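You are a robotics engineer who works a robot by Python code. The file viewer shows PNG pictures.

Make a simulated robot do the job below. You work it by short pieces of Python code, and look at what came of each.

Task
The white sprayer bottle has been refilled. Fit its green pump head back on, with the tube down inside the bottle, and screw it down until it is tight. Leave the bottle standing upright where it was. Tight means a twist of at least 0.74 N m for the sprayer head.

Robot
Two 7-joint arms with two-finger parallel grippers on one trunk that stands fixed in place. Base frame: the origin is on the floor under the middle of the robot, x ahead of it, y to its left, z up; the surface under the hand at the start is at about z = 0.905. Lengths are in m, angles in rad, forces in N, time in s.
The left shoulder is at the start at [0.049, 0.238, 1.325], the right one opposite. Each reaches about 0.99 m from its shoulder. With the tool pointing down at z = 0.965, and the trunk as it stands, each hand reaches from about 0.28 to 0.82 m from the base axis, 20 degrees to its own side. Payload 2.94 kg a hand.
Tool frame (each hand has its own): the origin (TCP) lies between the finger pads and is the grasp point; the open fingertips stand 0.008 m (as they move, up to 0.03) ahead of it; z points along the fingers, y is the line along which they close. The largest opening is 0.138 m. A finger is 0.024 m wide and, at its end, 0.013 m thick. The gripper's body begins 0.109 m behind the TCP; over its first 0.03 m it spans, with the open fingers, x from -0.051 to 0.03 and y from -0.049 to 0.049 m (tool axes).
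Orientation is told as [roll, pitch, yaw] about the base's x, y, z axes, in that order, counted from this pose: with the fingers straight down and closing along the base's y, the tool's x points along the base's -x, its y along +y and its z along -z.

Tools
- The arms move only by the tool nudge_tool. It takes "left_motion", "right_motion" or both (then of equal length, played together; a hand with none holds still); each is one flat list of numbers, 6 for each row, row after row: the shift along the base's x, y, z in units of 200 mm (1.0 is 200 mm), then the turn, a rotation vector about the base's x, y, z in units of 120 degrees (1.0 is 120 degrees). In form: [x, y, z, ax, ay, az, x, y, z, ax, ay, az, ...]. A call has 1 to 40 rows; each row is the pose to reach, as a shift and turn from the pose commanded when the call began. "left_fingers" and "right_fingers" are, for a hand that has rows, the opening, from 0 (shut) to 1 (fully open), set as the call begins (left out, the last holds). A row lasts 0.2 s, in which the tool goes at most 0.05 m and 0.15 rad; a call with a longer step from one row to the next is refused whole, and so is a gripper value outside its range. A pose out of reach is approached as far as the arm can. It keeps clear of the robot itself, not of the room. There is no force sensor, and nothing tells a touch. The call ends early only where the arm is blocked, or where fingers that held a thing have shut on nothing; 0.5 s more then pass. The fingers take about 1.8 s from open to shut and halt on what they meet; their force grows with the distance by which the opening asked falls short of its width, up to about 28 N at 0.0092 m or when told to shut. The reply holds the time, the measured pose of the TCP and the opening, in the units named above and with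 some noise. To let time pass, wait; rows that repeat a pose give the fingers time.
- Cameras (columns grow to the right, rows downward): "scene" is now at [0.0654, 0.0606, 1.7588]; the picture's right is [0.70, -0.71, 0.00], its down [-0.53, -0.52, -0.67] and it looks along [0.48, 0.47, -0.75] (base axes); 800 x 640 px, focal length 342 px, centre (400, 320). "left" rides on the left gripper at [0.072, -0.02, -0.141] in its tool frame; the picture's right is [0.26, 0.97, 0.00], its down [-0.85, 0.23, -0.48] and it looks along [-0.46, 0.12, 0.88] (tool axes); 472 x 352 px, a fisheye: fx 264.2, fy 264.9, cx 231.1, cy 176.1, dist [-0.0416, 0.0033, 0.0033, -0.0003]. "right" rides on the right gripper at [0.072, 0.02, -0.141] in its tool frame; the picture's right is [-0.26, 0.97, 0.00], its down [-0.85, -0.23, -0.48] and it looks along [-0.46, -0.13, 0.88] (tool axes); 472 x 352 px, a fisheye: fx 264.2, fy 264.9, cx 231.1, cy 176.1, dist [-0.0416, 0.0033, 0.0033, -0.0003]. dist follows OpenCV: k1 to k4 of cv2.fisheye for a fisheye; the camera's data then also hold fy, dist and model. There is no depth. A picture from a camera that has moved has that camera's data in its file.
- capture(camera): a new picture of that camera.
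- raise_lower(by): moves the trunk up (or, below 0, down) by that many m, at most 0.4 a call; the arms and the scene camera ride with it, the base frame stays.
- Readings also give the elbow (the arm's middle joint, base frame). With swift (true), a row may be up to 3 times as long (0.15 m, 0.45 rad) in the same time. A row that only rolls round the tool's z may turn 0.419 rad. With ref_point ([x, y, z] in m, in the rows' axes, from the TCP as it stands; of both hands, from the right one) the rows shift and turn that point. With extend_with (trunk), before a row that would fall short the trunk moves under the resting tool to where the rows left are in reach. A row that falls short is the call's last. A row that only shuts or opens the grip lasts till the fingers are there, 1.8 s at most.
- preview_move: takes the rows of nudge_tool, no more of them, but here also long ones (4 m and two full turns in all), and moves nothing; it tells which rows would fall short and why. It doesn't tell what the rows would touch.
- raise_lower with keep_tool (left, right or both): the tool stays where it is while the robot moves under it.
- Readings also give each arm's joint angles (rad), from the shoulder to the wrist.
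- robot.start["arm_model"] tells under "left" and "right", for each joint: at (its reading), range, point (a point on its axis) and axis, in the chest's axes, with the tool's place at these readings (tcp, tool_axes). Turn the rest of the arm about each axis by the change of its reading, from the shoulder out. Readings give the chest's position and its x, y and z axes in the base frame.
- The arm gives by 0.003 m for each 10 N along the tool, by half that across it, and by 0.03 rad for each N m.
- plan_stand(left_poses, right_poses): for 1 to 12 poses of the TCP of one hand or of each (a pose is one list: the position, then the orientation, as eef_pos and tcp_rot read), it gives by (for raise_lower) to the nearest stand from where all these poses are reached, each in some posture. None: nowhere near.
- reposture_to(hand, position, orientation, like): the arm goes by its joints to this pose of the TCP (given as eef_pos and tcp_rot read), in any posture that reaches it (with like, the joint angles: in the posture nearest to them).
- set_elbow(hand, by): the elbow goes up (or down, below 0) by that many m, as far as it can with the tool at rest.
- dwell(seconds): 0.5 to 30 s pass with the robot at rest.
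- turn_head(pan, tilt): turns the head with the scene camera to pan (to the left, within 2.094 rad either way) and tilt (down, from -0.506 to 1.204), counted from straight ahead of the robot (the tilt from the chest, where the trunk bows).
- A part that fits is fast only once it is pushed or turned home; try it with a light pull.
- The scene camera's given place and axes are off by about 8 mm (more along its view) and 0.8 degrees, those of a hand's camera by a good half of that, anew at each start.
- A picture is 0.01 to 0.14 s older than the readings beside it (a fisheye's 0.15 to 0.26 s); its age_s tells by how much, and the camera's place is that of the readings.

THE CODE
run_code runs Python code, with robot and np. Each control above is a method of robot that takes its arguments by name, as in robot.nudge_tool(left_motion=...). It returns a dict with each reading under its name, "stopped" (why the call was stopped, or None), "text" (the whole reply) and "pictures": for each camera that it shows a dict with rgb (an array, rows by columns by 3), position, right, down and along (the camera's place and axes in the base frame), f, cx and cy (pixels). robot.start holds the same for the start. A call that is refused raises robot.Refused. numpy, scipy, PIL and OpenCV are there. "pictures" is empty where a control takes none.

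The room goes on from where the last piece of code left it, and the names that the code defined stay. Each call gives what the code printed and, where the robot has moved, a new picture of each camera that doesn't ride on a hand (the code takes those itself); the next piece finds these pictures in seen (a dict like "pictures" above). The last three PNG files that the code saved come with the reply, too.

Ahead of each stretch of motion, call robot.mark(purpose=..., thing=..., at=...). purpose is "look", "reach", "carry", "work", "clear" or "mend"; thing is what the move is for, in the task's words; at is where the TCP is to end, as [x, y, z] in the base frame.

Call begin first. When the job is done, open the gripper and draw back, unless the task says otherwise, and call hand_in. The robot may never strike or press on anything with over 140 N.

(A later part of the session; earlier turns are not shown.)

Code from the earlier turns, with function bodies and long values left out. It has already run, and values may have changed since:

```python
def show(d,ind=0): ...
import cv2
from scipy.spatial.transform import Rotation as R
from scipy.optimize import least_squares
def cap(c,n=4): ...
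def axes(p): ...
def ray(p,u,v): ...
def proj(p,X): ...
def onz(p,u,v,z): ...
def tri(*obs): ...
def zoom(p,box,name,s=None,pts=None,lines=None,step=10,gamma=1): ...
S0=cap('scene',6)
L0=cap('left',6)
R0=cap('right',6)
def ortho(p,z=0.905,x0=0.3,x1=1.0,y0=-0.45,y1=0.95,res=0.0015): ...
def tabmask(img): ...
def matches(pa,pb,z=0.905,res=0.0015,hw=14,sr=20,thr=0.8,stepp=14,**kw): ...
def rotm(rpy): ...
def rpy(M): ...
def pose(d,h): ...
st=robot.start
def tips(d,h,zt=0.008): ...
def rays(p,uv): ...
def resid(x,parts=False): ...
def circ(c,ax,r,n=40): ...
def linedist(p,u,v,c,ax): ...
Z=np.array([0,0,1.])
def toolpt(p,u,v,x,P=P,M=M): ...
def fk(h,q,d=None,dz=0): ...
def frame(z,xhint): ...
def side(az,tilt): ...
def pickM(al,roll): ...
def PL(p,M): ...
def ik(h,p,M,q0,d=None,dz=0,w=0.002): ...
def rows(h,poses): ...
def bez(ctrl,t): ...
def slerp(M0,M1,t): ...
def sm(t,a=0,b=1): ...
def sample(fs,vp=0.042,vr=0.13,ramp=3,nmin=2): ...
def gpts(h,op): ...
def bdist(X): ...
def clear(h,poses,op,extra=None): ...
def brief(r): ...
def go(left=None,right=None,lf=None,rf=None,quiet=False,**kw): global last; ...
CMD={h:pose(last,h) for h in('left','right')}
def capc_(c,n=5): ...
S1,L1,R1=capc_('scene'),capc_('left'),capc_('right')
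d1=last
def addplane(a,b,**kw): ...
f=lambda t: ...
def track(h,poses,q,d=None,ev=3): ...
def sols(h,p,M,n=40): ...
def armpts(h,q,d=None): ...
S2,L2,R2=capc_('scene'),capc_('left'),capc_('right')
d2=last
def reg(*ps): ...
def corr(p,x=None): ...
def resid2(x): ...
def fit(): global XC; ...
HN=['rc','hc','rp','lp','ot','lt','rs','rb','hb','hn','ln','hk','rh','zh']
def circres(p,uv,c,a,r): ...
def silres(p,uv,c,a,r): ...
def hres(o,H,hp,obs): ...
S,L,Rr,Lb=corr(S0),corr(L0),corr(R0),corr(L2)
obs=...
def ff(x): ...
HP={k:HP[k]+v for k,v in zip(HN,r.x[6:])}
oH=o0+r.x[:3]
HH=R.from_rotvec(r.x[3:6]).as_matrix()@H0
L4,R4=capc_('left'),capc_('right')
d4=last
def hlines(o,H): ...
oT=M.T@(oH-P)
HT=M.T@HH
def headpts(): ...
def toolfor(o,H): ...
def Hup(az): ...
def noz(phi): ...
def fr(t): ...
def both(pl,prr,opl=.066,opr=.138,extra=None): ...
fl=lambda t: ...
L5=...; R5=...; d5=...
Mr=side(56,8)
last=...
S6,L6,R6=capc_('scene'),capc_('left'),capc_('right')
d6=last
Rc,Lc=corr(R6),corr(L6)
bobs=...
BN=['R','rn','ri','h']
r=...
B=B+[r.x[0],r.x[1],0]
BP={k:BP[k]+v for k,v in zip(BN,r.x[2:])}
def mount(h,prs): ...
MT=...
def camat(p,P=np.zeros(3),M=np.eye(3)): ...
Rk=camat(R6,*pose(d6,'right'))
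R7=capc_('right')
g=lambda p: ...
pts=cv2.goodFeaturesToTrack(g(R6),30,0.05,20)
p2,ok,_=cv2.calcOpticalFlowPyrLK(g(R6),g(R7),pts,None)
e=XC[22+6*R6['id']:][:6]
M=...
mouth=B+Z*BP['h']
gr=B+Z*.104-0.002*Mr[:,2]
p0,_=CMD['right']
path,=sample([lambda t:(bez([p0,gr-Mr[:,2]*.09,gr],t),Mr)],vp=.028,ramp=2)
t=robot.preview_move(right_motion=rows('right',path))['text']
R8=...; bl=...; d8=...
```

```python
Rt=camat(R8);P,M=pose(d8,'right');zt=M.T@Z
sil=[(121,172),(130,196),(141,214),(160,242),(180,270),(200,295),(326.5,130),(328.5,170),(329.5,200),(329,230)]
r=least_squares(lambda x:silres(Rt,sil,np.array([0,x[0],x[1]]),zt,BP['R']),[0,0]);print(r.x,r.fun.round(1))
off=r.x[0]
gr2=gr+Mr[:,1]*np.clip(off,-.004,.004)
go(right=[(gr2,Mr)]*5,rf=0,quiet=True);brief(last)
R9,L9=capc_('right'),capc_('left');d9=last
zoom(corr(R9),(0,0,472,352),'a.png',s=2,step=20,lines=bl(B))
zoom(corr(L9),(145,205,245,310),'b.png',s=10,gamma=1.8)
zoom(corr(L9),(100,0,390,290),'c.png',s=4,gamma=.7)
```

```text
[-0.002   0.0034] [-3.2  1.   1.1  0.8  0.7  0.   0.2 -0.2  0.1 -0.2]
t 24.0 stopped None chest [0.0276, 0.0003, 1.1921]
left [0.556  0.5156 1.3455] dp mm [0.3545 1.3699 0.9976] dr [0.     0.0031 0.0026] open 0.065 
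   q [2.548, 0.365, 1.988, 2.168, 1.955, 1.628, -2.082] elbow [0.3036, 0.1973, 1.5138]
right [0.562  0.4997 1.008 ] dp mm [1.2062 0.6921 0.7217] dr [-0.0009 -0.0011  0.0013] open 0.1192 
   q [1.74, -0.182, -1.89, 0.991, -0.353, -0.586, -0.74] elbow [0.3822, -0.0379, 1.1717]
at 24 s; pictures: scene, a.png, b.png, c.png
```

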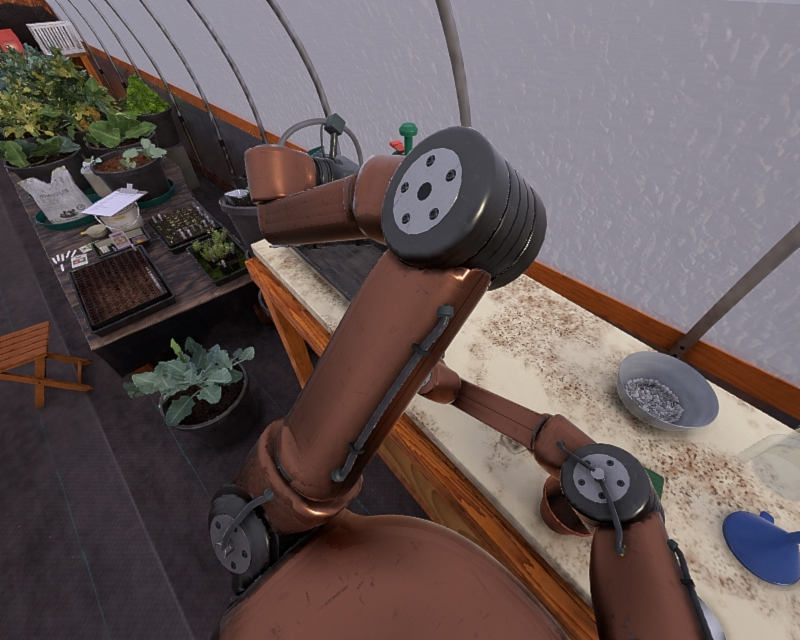

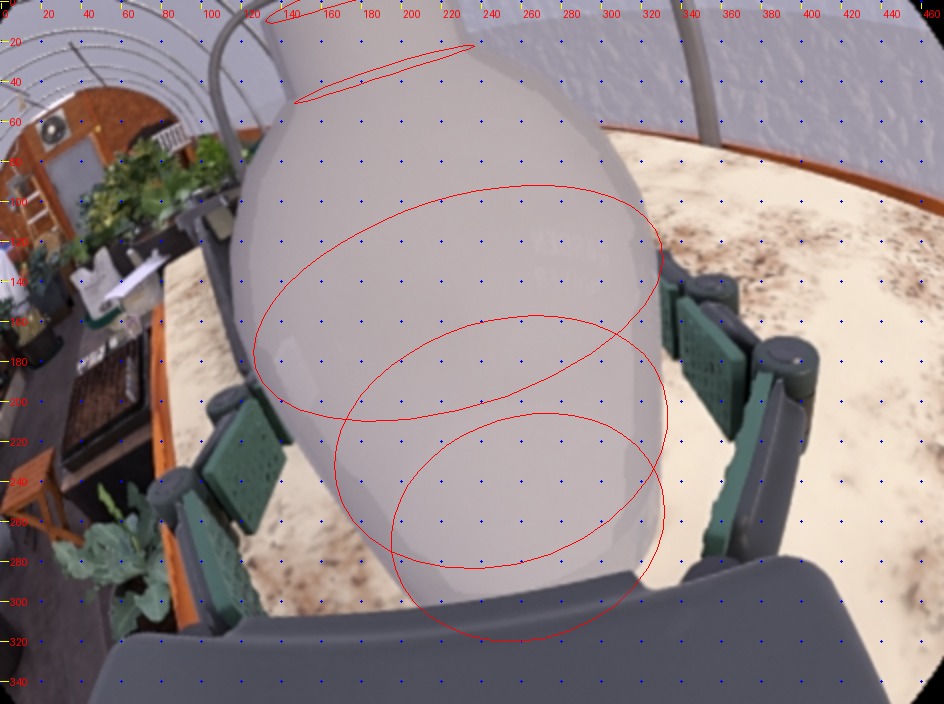

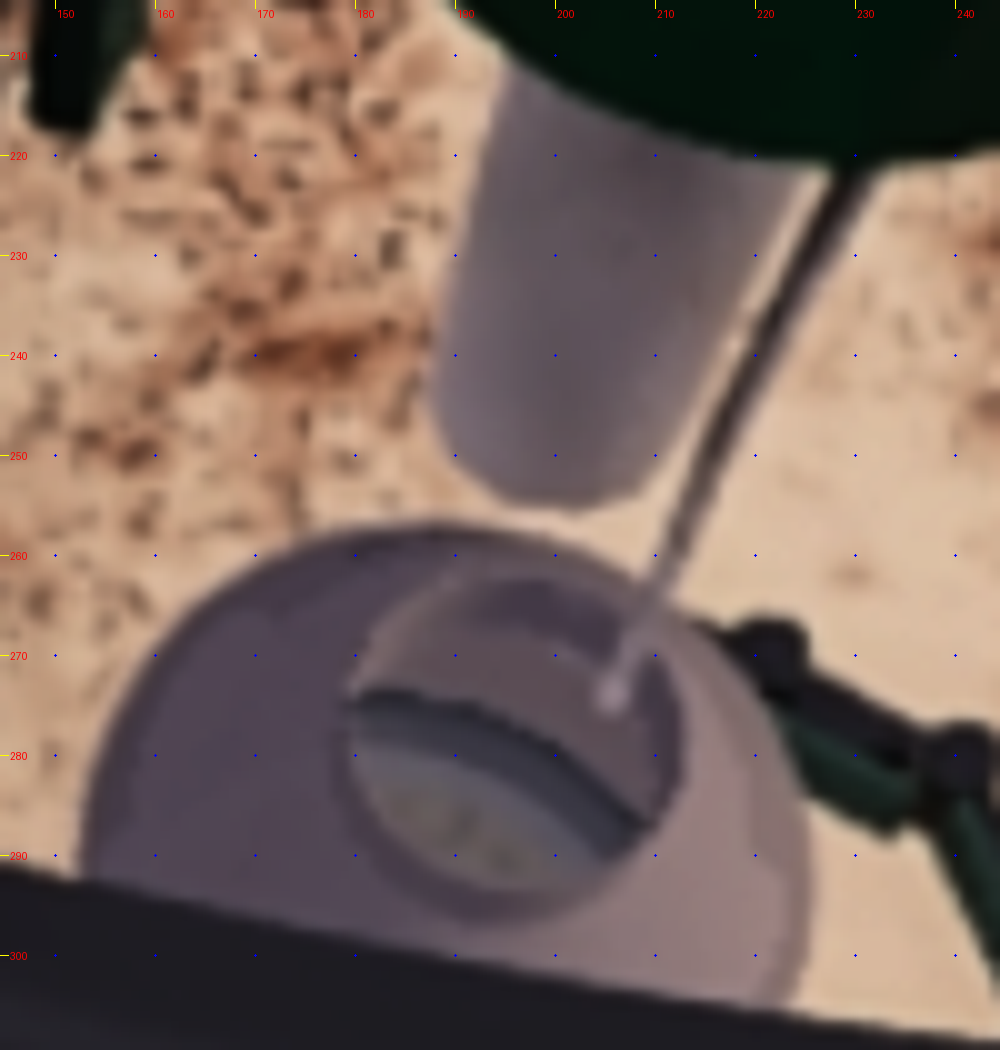

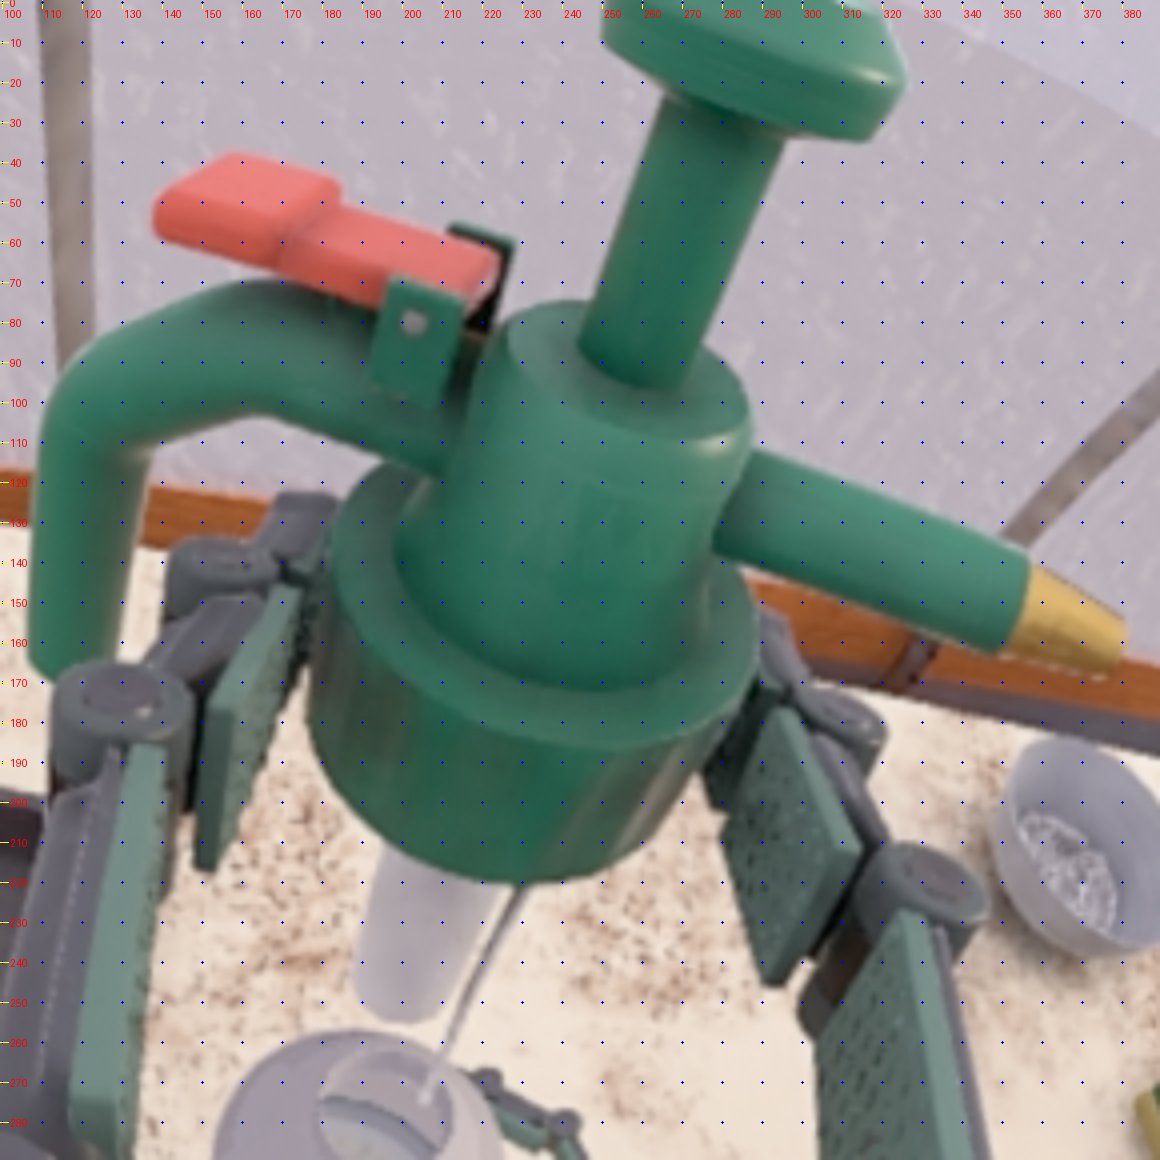

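```python
Lt=camat(L9)
tobs=[(Lt,'circ',('rc','hc'),[(181.5,139),(185,126),(193,117),(186,157),(200,172),(220,182.3),(245,186.3),(265,183),(281,173),(288.5,157),(284,143)]),
(Lt,'circ',('rc',0),[(176.5,180),(181,195),(195,210.3),(210,217.3),(228,220.4),(245,218.5),(259,210)]),
(Lt,'sil','rp',[(193.7,215),(190,230),(187.5,242),(223.5,223),(217.5,234),(212,245)]),
(Lt,'circ',('rp','lp'),[(189.3,250),(194.5,254.2),(201,255.4),(207.5,253.5)]),
(Lt,'sil','rs',[(263.5,27),(254,54),(246,80),(294.5,37),(284.5,61),(275.5,84)]),
(Lt,'circ',('rb','hb'),[(226,83),(233,76.3),(243,74.3),(232,96),(248,106),(270,111),(284,107),(286.5,99),(279,88)]),
(Lt,'pt',('ot','lt'),(205.4,274.6)),(Lt,'pt',('ln','hn'),(379.5,161))]
mp={id(Lb):corr(L2),id(S):corr(S0),id(Rr):corr(R0),id(L):corr(L0)}
obs2=[(mp[id(o[0])],)+o[1:] for o in obs]
def ff(x):
    hp={k:HP[k]+v for k,v in zip(HN,x[12:])}
    return np.r_[hres(oH+x[:3],R.from_rotvec(x[3:6]).as_matrix()@HH,hp,obs2),hres(oT+x[6:9],R.from_rotvec(x[9:12]).as_matrix()@HT,hp,tobs)]
r=least_squares(ff,np.zeros(26),loss='soft_l1',x_scale=.003)
HP={k:HP[k]+v for k,v in zip(HN,r.x[12:])};print(r.x[:12]*1000,{k:round(float(v),4) for k,v in HP.items()},r.fun[-46:].round(1))
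oT=oT+r.x[6:9];HT=R.from_rotvec(r.x[9:12]).as_matrix()@HT;print(oT,HT)
P,M=pose(d9,'left');print('head axis in base',M@HT[:,2],'origin',P+M@oT,'tip',P+M@(oT+HT@[HP['ot'],0,HP['lt']]))
# tube offsets in the nozzle plane
for u,v in [(229.5,223),(221,238.5),(213,256),(207,271)]:
    o=HT.T@(Lt['position']-oT);d=HT.T@ray(Lt,u,v);print((o-d*o[1]/d[1]))
Lk=camat(L9,*CMD['left'])
rim=[(179.3,276),(182,267),(187,262),(213,277),(211,285),(204,291.5),(195,293.6),(185,289.6),(180.5,283),(209,267.5)]
r=least_squares(lambda x:circres(Lk,rim,mouth+[x[0],x[1],0],Z,x[2]),[0,0,.023]);print('mouth in commanded frame',mouth+[r.x[0],r.x[1],0],r.x)
mouthL=mouth+[r.x[0],r.x[1],0]
```

```text
[ 0.7186  0.1863  0.8305  2.0195 -6.0505 -1.0605 -1.0155  0.122  -3.3475  5.1754 14.1097 -2.9754] {'rc': 0.0322, 'hc': 0.0351, 'rp': 0.0126, 'lp': -0.1051, 'ot': 0.0203, 'lt': -0.1822, 'rs': 0.0071, 'rb': 0.0161, 'hb': 0.0717, 'hn': 0.0646, 'ln': 0.0785, 'hk': 0.1189, 'rh': -0.088, 'zh': -0.0303} [-0.2 -0.3  2.   1.9  0.9 -0.8 -2.1 -2.   0.6  0.2 -0.6  0.1  0.4 -0.4 -0.8 -0.3 -0.4  0.3 -0.  -0.7  0.2 -0.5 -0.7  0.1  0.2  0.1  0.3  0.2  0.2
 -0.8 -0.  -0.   0.6 -0.8 -0.7  0.1  0.1  0.3  0.2 -0.1  0.3  0.5 -0.  -0.4 -0.5  0.2]
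[-0.016   0.0003  0.0156] [[-0.0717  0.3419  0.937 ]
 [ 0.9796  0.2009  0.0016]
 [-0.1877  0.918  -0.3493]]
head axis in base [-0.0107  0.0029  0.9999] origin [0.5651 0.5139 1.3251] tip [0.5603 0.4943 1.1429]
[ 0.0173  0.     -0.0476]
[ 0.0169  0.     -0.0777]
[ 0.0179  0.     -0.1206]
[ 0.0201  0.     -0.1692]
mouth in commanded frame [0.565  0.5012 1.1151] [0.0015 0.0017 0.0236]
at 24 s; pictures: none, as the robot has not moved
```

```python
HT=R.from_rotvec([0,-0.004,0]).as_matrix()@HT;oT=oT+[0.0002,0,0.0006];HPT=oT+headpts()@HT.T
p0,M0=CMD['left'];o0=p0+M0@oT;H0=M0@HT
Hi=Hup(np.degrees(np.arctan2(H0[1,0],H0[0,0])))
h0=o0[2]-mouthL[2];off0=(o0-mouthL)*[1,1,0];off1=-Hi[:,0]*0.002
def fi(t):
    h=h0+(0.05-h0)*t;s=sm(-h,-0.185,-0.125)
    return toolfor(mouthL+Z*h+off0+(off1-off0)*s,slerp(H0,Hi,sm(t,0,.3)))
pl,=sample([fi],vp=.018,ramp=2)
chk=[toolfor(mouthL-Z*.02,Hup(-a)@Hi) for a in (0,20,40,60)]
both(pl[2::3]+chk,[CMD['right']]*20,opr=.12,extra=HPT)
t=robot.preview_move(left_motion=rows('left',pl+chk))['text'];print(t)
if t.startswith('every'):
    robot.mark(purpose='carry',thing='green pump head',at=list(map(float,chk[0][0])))
    go(left=pl,quiet=True);brief(last)
    R10,L10=capc_('right'),capc_('left');d10=last
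    P,M=CMD['left'];ls=hlines(P+M@oT,M@HT)[:2]+[circ(mouthL,Z,.0236)]
    zoom(camat(L10,P,M),(130,130,300,310),'a.png',lines=ls,gamma=1.2)
    zoom(corr(R10),(0,0,472,352),'b.png',s=2,step=20)
```

```text
0 [ 2.51  0.37  2.04  2.22  2.    1.64 -2.16] [ 1.74 -0.18 -1.89  0.99 -0.36 -0.59 -0.74] 0.0 [0.264 0.253 0.206 0.101 0.295]
1 [ 2.45  0.38  2.13  2.29  2.09  1.65 -2.27] [ 1.74 -0.18 -1.89  0.99 -0.36 -0.59 -0.74] 0.0 [0.241 0.214 0.192 0.061 0.262]
2 [ 2.37  0.41  2.23  2.33  2.17  1.68 -2.38] [ 1.74 -0.18 -1.89  0.99 -0.36 -0.59 -0.74] 0.0 [0.203 0.174 0.188 0.053 0.235]
3 [ 2.21  0.46  2.41  2.34  2.31  1.73 -2.54] [ 1.74 -0.18 -1.89  0.99 -0.36 -0.59 -0.74] 0.0 [0.144 0.114 0.141 0.045 0.193]
4 [ 2.1   0.59  2.3   2.1   1.96  1.94 -2.63] [ 1.74 -0.18 -1.89  0.99 -0.36 -0.59 -0.74] 0.0 [0.187 0.146 0.162 0.046 0.19 ]
5 [ 2.07  0.76  2.33  1.78  1.64  2.01 -2.7 ] [ 1.74 -0.18 -1.89  0.99 -0.36 -0.59 -0.74] 0.0 [0.211 0.174 0.169 0.046 0.185]
6 [ 2.04  0.96  2.52  1.39  1.3   2.01 -2.68] [ 1.74 -0.18 -1.89  0.99 -0.36 -0.59 -0.74] 0.0 [0.221 0.19  0.172 0.045 0.185]
every row is in reach
t 26.6 stopped None chest [0.0284, -0.0, 1.1908]
left [0.5543 0.505  1.1848] dp mm [-1.8239  0.2    -0.7009] dr [ 0.0018 -0.0013 -0.    ] open 0.065 
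   q [2.344, 0.419, 2.258, 2.337, 2.196, 1.689, -2.419] elbow [0.3644, 0.2324, 1.4542]
right [0.5621 0.4998 1.008 ] dp mm [1.3062 0.7921 0.7217] dr [-0.0009 -0.0011  0.0013] open 0.1192 
   q [1.744, -0.182, -1.89, 0.993, -0.351, -0.586, -0.742] elbow [0.3822, -0.0379, 1.1717]
at 27 s; pictures: scene, a.png, b.png
```

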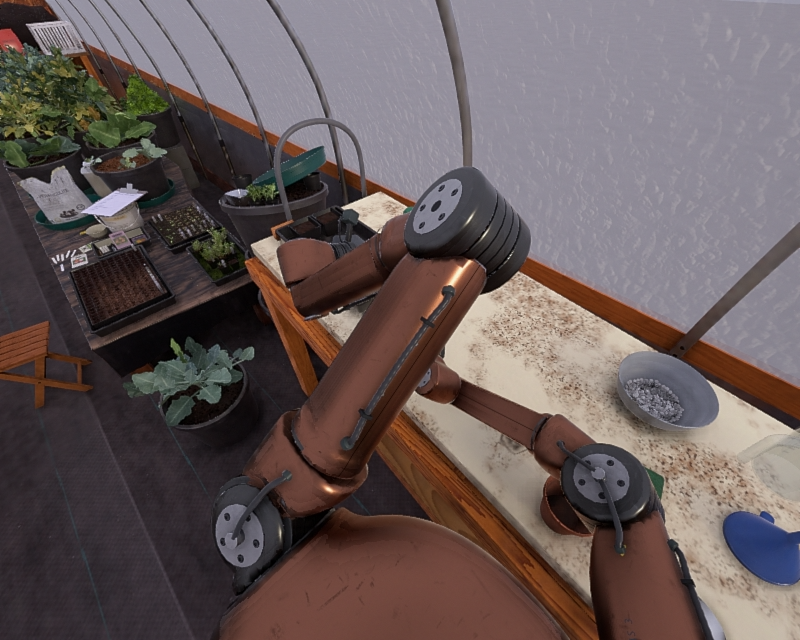

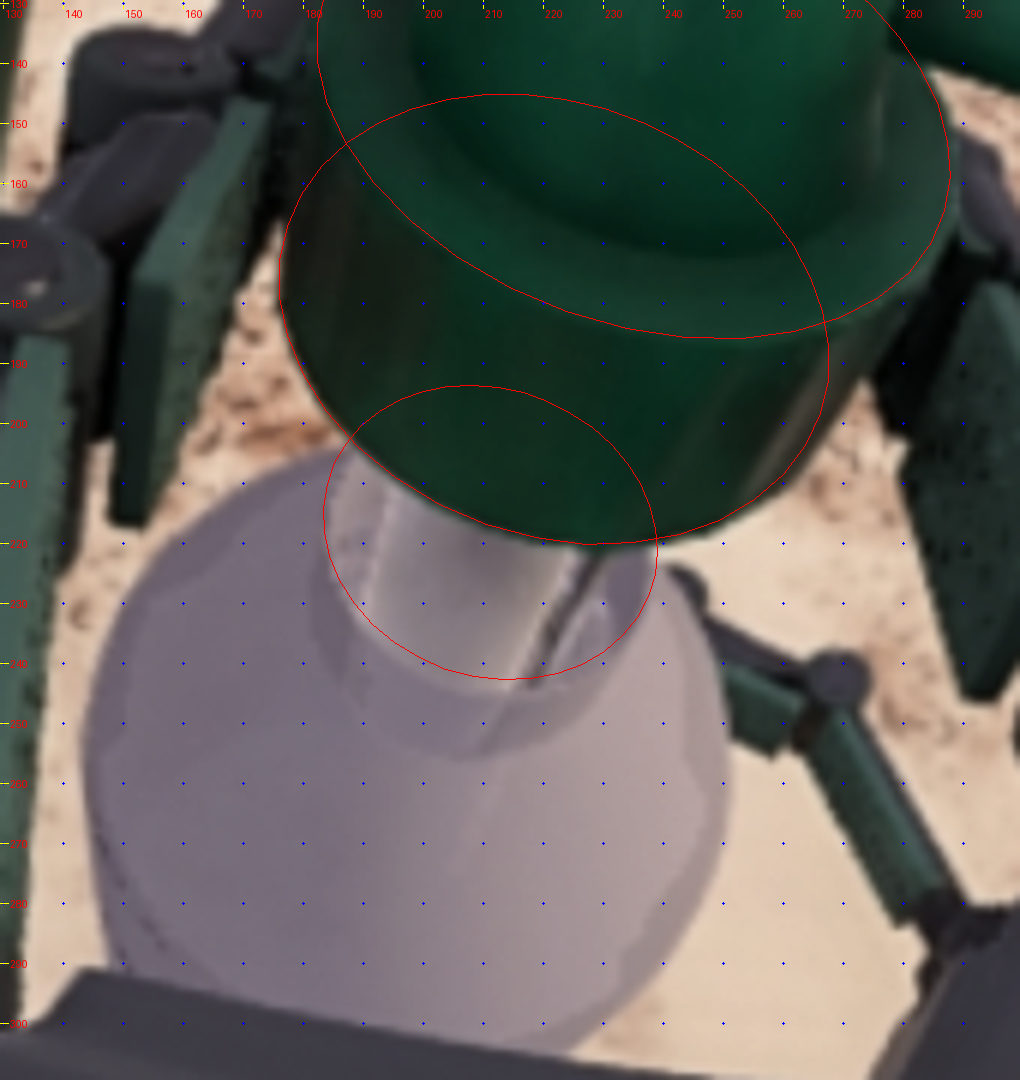

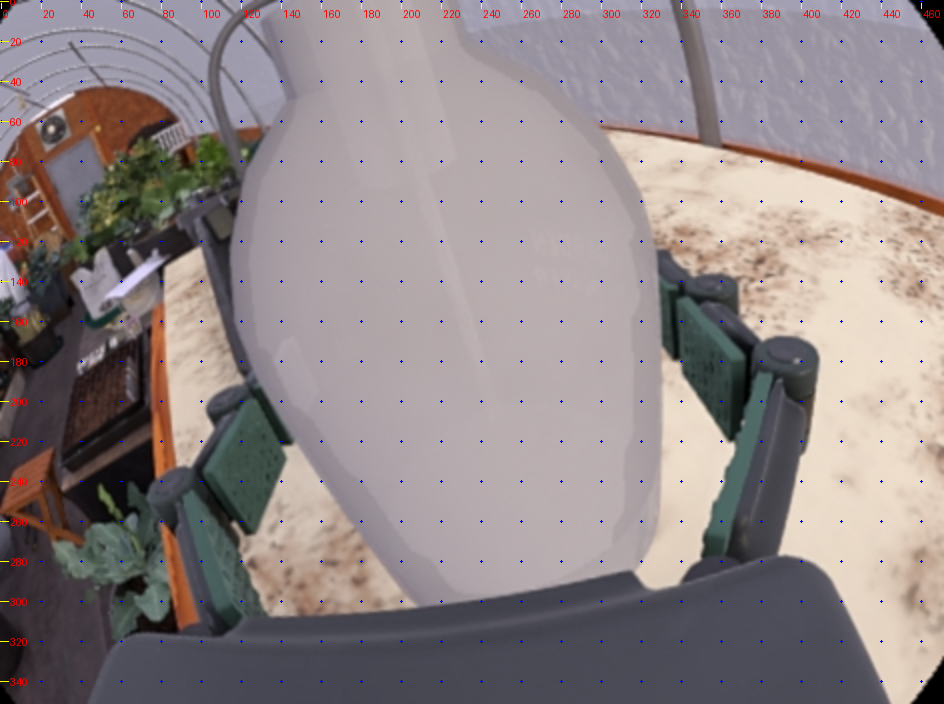

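```python
def enh(p,lo,hi):
    q=dict(p);q['rgb']=np.clip((p['rgb'].astype(float)-lo)/(hi-lo)*255,0,255).astype(np.uint8);return q
zoom(enh(corr(R10),120,200),(110,0,270,120),'a.png')
zoom(enh(corr(L10),90,200),(170,195,260,265),'b.png')
```

```text
at 27 s; pictures: a.png, b.png
```

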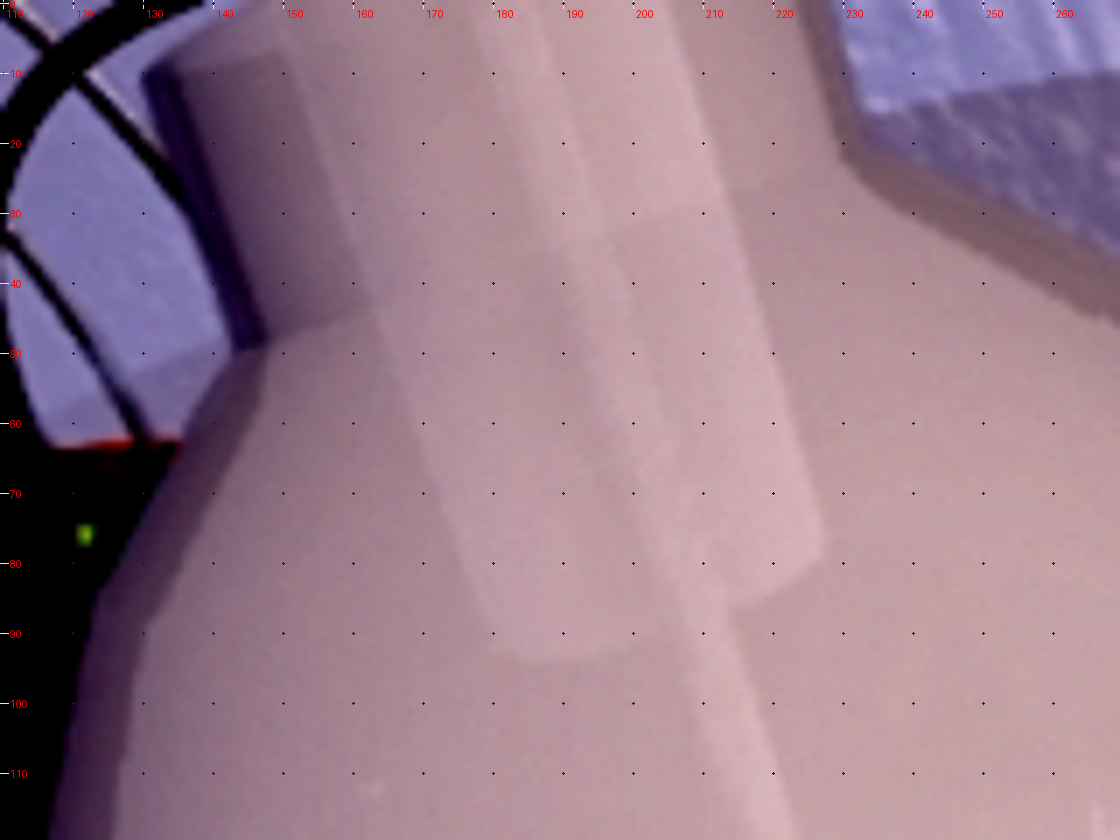

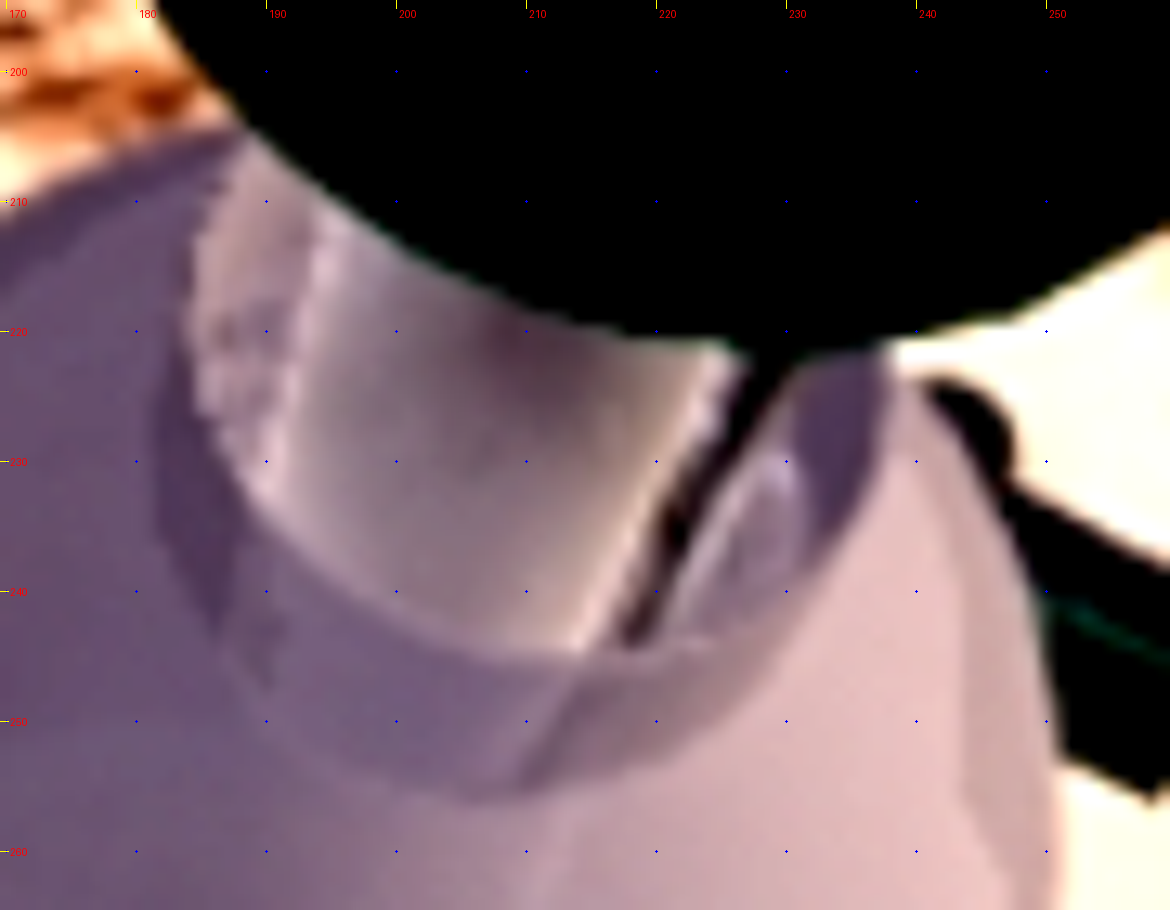

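```python
Lk=camat(L10,*CMD['left']);Rk=corr(R10)
rim=[(186.5,209),(184.3,215),(184,220),(185.5,227),(189,233),(196,240),(206,244.6),(215,245.3),(225,243.5),(232,238),(236.5,231),(238,224)]
r=least_squares(lambda x:circres(Lk,rim,mouthL+x,Z,.0236),[0,0,0]);print('mouth shift',r.x,r.fun.round(1))
r=least_squares(lambda x:circres(Lk,rim,mouthL+[x[0],x[1],0],Z,x[2]),[0,0,.0236]);print('mouth shift',r.x)
def cen(p,l,r_,c):
    a=np.array([linedist(p,u,v,c,Z) for u,v in l]);b=np.array([linedist(p,u,v,c,Z) for u,v in r_]);print(a.T,b.T);return (a[:,0].mean()+b[:,0].mean())/2
nR=cen(Rk,[(130,11),(136,30),(142,48)],[(227.5,2),(232,18)],mouthL);bR=cen(Rk,[(152.5,12),(162.5,42),(176,80)],[(205.5,3),(215,36),(226.5,73)],mouthL)
m2=mouthL+[r.x[0],r.x[1],0]
bL=cen(Lk,[(193.7,215),(190,230)],[(223.5,223),(217.5,234)],m2)
nrm=lambda p:np.cross(mouthL-p['position'],Z)/np.linalg.norm(np.cross(mouthL-p['position'],Z))
e=np.linalg.solve(np.array([nrm(Rk)[:2],nrm(Lk)[:2]]),[bR-nR,bL]);print('barrel - neck',e,bR-nR,bL)
P,M=CMD['left'];print('model cap - mouth',P+M@oT-m2)
```

```text
mouth shift [ 0.0014 -0.0012 -0.0081] [ 0.   0.  -0.   0.  -0.1  0.1  0.2 -0.2  0.3 -0.3 -0.1  0.2]
mouth shift [-0.0033  0.0004  0.0226]
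[[-0.0254 -0.0257 -0.026 ]
 [ 0.0005 -0.0104 -0.0206]] [[ 0.0217  0.0216]
 [-0.0113 -0.0203]]
[[-0.0152 -0.0153 -0.0153]
 [-0.0044 -0.0217 -0.0437]] [[ 0.0112  0.0108  0.0111]
 [-0.0088 -0.0275 -0.0488]]
[[-0.0151 -0.0149]
 [ 0.001  -0.0257]] [[ 0.0099  0.0093]
 [ 0.0046 -0.016 ]]
barrel - neck [0.0011 0.0025] -0.00010294893901062474 -0.002673994175315317
model cap - mouth [0.004  0.0015 0.05  ]
at 27 s; pictures: none, as the robot has not moved
```

```python
p0,M0=CMD['left'];o0=p0+M0@oT
AX=np.r_[o0[:2]-e,mouthL[2]];print(AX)
def fi(t): return toolfor(np.r_[o0[:2]+(AX-o0)[:2]*sm(t,0,.7),o0[2]+(AX[2]-0.005-o0[2])*t],Hi)
pl,=sample([fi],vp=.012,ramp=2)
go(left=pl,quiet=True);brief(last)
R11,L11=capc_('right'),capc_('left');d11=last
P,M=CMD['left'];ls=hlines(P+M@oT,M@HT)[:2]
zoom(camat(L11,P,M),(100,0,390,310),'a.png',lines=ls,gamma=.8)
zoom(enh(corr(R11),30,200),(90,0,290,200),'b.png')
```

```text
[0.5646 0.5006 1.1151]
t 28.4 stopped None chest [0.0282, 0.0001, 1.1912]
left [0.5533 0.5028 1.1323] dp mm [-1.7188  0.45    1.7991] dr [ 0.0018 -0.0013 -0.    ] open 0.065 
   q [2.253, 0.452, 2.374, 2.351, 2.285, 1.717, -2.524] elbow [0.3839, 0.2499, 1.4242]
right [0.5621 0.5    1.008 ] dp mm [1.3062 0.9921 0.7217] dr [-0.0009 -0.0011  0.0013] open 0.1192 
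   q [1.742, -0.183, -1.89, 0.99, -0.353, -0.586, -0.74] elbow [0.3822, -0.0379, 1.1717]
at 28 s; pictures: scene, a.png, b.png
```

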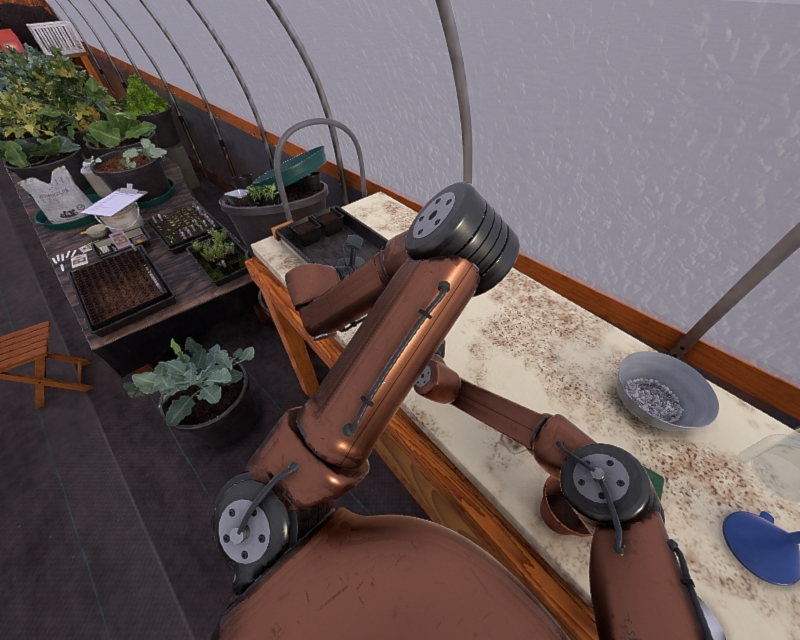

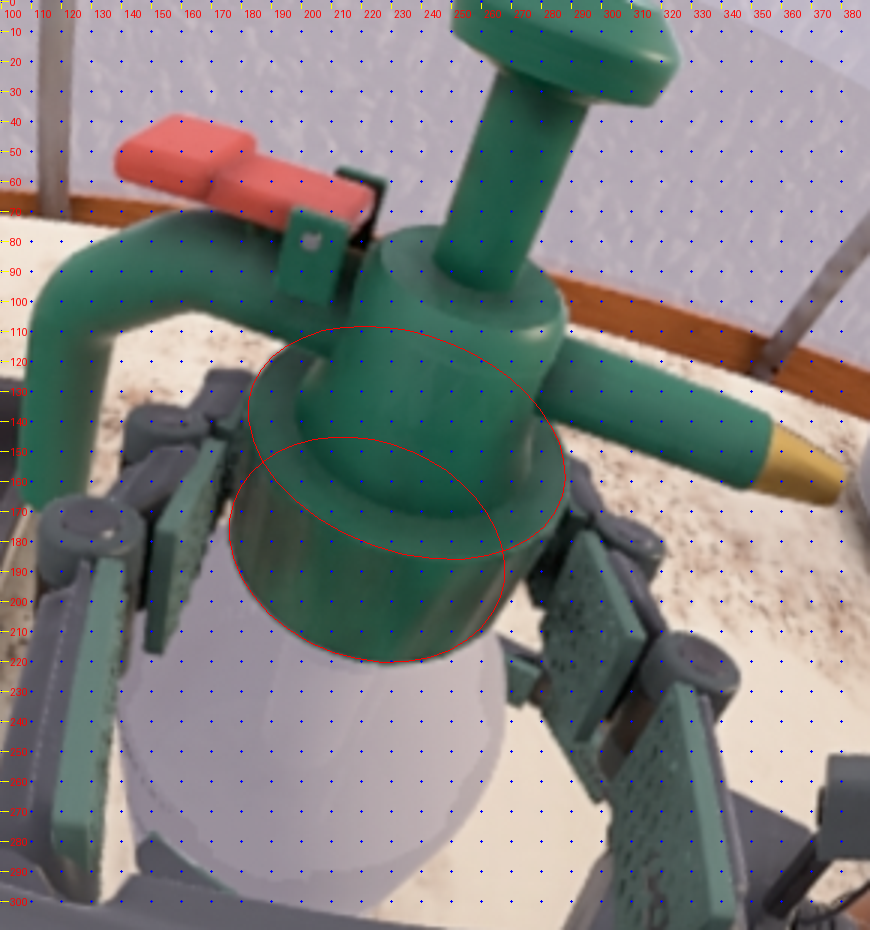

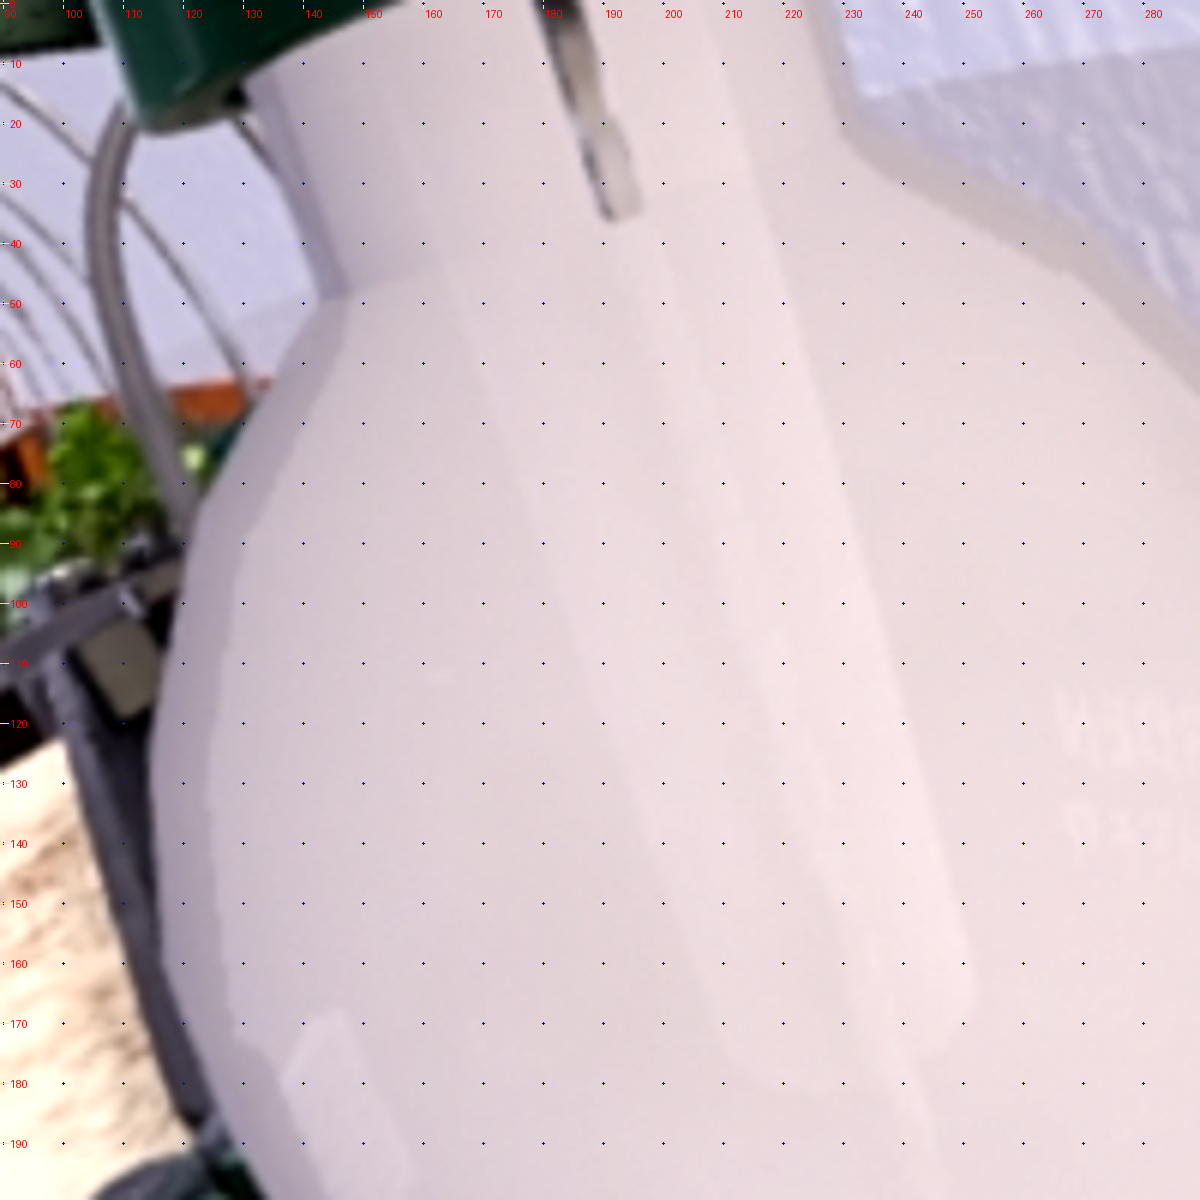

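```python
Rk=corr(R10)
print('cap',[np.round(linedist(Rk,u,v,mouthL,Z),4) for u,v in [(105,0),(109,11),(112.5,20),(114,21.5)]])
print('barrel',cen(Rk,[(162,42),(178,85),(197,139),(210.5,173)],[(208,5),(227,72),(243,128),(251.5,164)],mouthL),nR)
print('left finger/handle');zoom(enh(corr(R11),0,200),(0,0,240,120),'a.png')
P,M=CMD['left'];Lk=camat(L11,P,M)
prof=[(.139,.0595),(.16,.0523),(.18,.038),(.1,.0607),(.12,.0607)]
zoom(enh(Lk,80,200),(130,160,300,310),'b.png',lines=[circ([AX[0],AX[1],.903+h],Z,r_) for h,r_ in prof])
print(L10['position'],L11['position'],L11['position']-L10['position'])
for d in (d9,d10,d11): print(fk('left',d['left_joint angles'],d)[0],d['left_eef_pos'])
```

```text
cap [array([-0.0351,  0.0112]), array([-0.035 ,  0.0047]), array([-0.0348, -0.0006]), array([-0.0344, -0.0016])]
[[-0.0156 -0.0152 -0.0157 -0.0154]
 [-0.0216 -0.0467 -0.0805 -0.1056]] [[ 0.012   0.0115  0.0116  0.0109]
 [-0.0102 -0.0483 -0.0831 -0.109 ]]
barrel -0.0019748961935460788 -0.0020202816165457143
left finger/handle
[0.4513 0.5384 1.3033] [0.4502 0.537  1.2482] [-0.0011 -0.0014 -0.0551]
[0.5544 0.5147 1.3462] [0.556, 0.5156, 1.3455]
[0.5547 0.5047 1.187 ] [0.5543, 0.505, 1.1848]
[0.554  0.5013 1.1324] [0.5533, 0.5028, 1.1323]
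at 28 s; pictures: a.png, b.png
```

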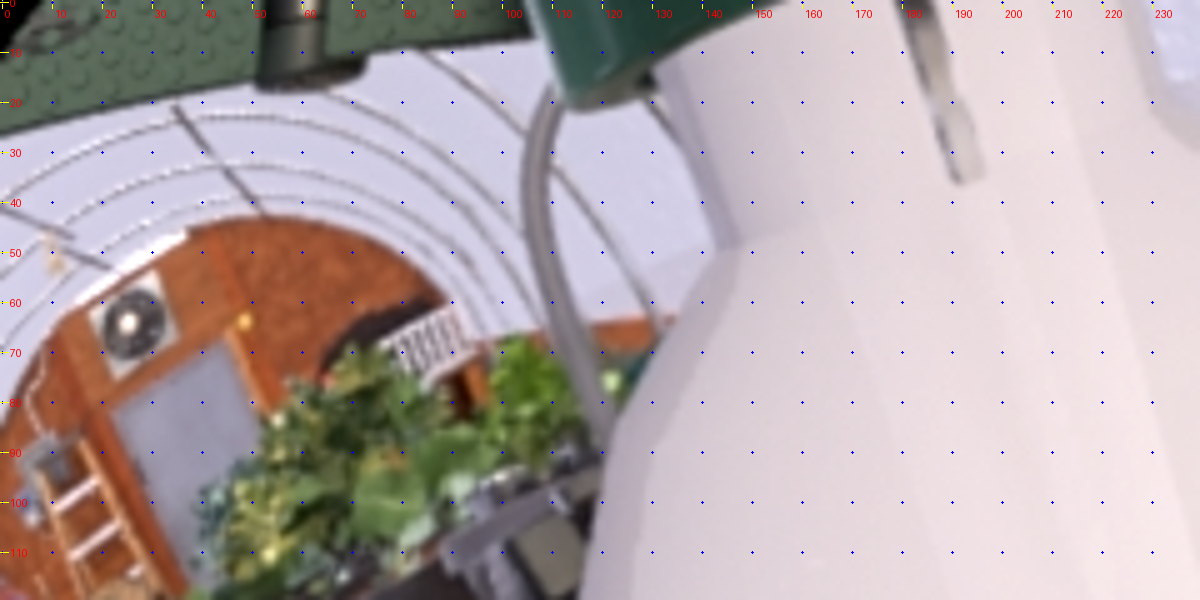

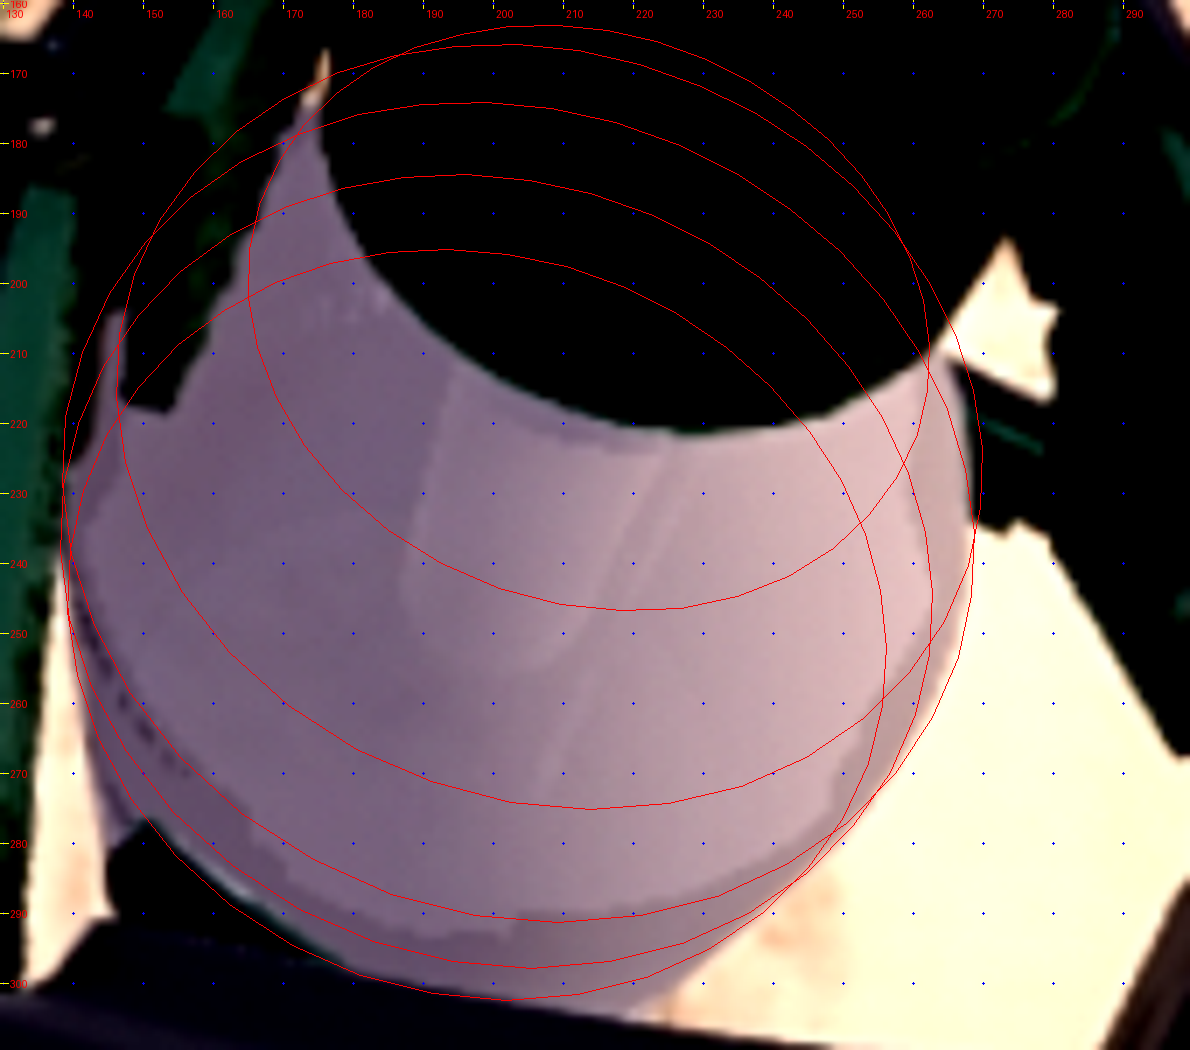

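```python
RK=corr(R10);AXR=mouthL+nrm(RK)*(0.002)
if abs(cen(RK,[(130,11),(136,30),(142,48)],[(227.5,2),(232,18)],AXR))>0.001: AXR=mouthL-nrm(RK)*0.002
def capedge(p,cols=range(146,176,3),full=False):
    I=p['rgb'].astype(float);out=[]
    for u in cols:
        c=I[:75,u-1:u+2,0].mean(1);th=(c[62:72].mean()+c.min())/2
        if c.min()>0.6*c[62:72].mean(): continue
        i=np.where(c<th)[0].max()
        if i>=74: continue
        v=i+(th-c[i])/(c[i+1]-c[i]);d=ray(RK,u,v);o=RK['position']-AXR
        a=d[:2]@d[:2];b=o[:2]@d[:2];cc=o[:2]@o[:2]-.0328**2
        t=(-b-np.sqrt(max(b*b-a*cc,0)))/a;out.append((o+d*t)[2]*1000)
    return np.round(out,2) if full else (round(float(np.median(out)),2) if out else None)
print(capedge(R11,range(136,156,3),True))
hcmd=-0.005;e0=capedge(R11,range(136,150,3));offs=e0-hcmd*1000;print(offs)
robot.mark(purpose='carry',thing='green pump head',at=list(map(float,toolfor(AX-Z*.016,Hi)[0])))
for k in range(6):
    hcmd-=0.004
    go(left=[toolfor(AX+Z*(hcmd+.002),Hi),toolfor(AX+Z*hcmd,Hi)],quiet=True)
    Rn=capc_('right',3);e1=capedge(Rn);lag=e1-hcmd*1000-offs
    print(hcmd,e1,'lag',lag,(np.array(last['left_eef_pos'])-CMD['left'][0])*1000,last['stopped'])
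    if lag>1.0 or last['stopped']: break
brief(last);Ln=capc_('left')
P,M=CMD['left'];ls=hlines(P+M@oT,M@HT)[:2]
zoom(camat(Ln,P,M),(100,0,390,310),'a.png',lines=ls,gamma=.8)
zoom(enh(corr(Rn),0,200),(60,0,300,120),'b.png')
```

```text
[[-0.0274 -0.0277 -0.0279]
 [ 0.0004 -0.0104 -0.0206]] [[ 0.0197  0.0196]
 [-0.0113 -0.0203]]
[-2.6  -2.49 -2.46 -2.51 -2.51 -2.55 -2.64]
2.49
-0.009000000000000001 -8.65 lag -2.139999999999999 [0.7812 0.05   1.0991] None
-0.013000000000000001 -11.76 lag -1.2499999999999982 [-0.6188  1.65    0.7991] None
-0.017 -13.53 lag 0.9800000000000004 [-0.9188  1.45    4.6991] None
-0.021 -13.5 lag 5.01 [-0.9188  1.45    8.6991] None
t 31.6 stopped None chest [0.0272, -0.0006, 1.1919]
left [0.5541 0.5038 1.1232] dp mm [-0.9188  1.45    8.6991] dr [ 0.0024 -0.0024 -0.0022] open 0.065 
   q [2.227, 0.461, 2.393, 2.344, 2.3, 1.73, -2.539] elbow [0.3864, 0.2581, 1.4163]
right [0.5619 0.4998 1.0079] dp mm [1.1062 0.7921 0.6217] dr [-0.0011 -0.0013  0.0013] open 0.1192 
   q [1.738, -0.185, -1.89, 0.984, -0.356, -0.585, -0.738] elbow [0.3827, -0.0368, 1.1721]
at 32 s; pictures: scene, a.png, b.png
```

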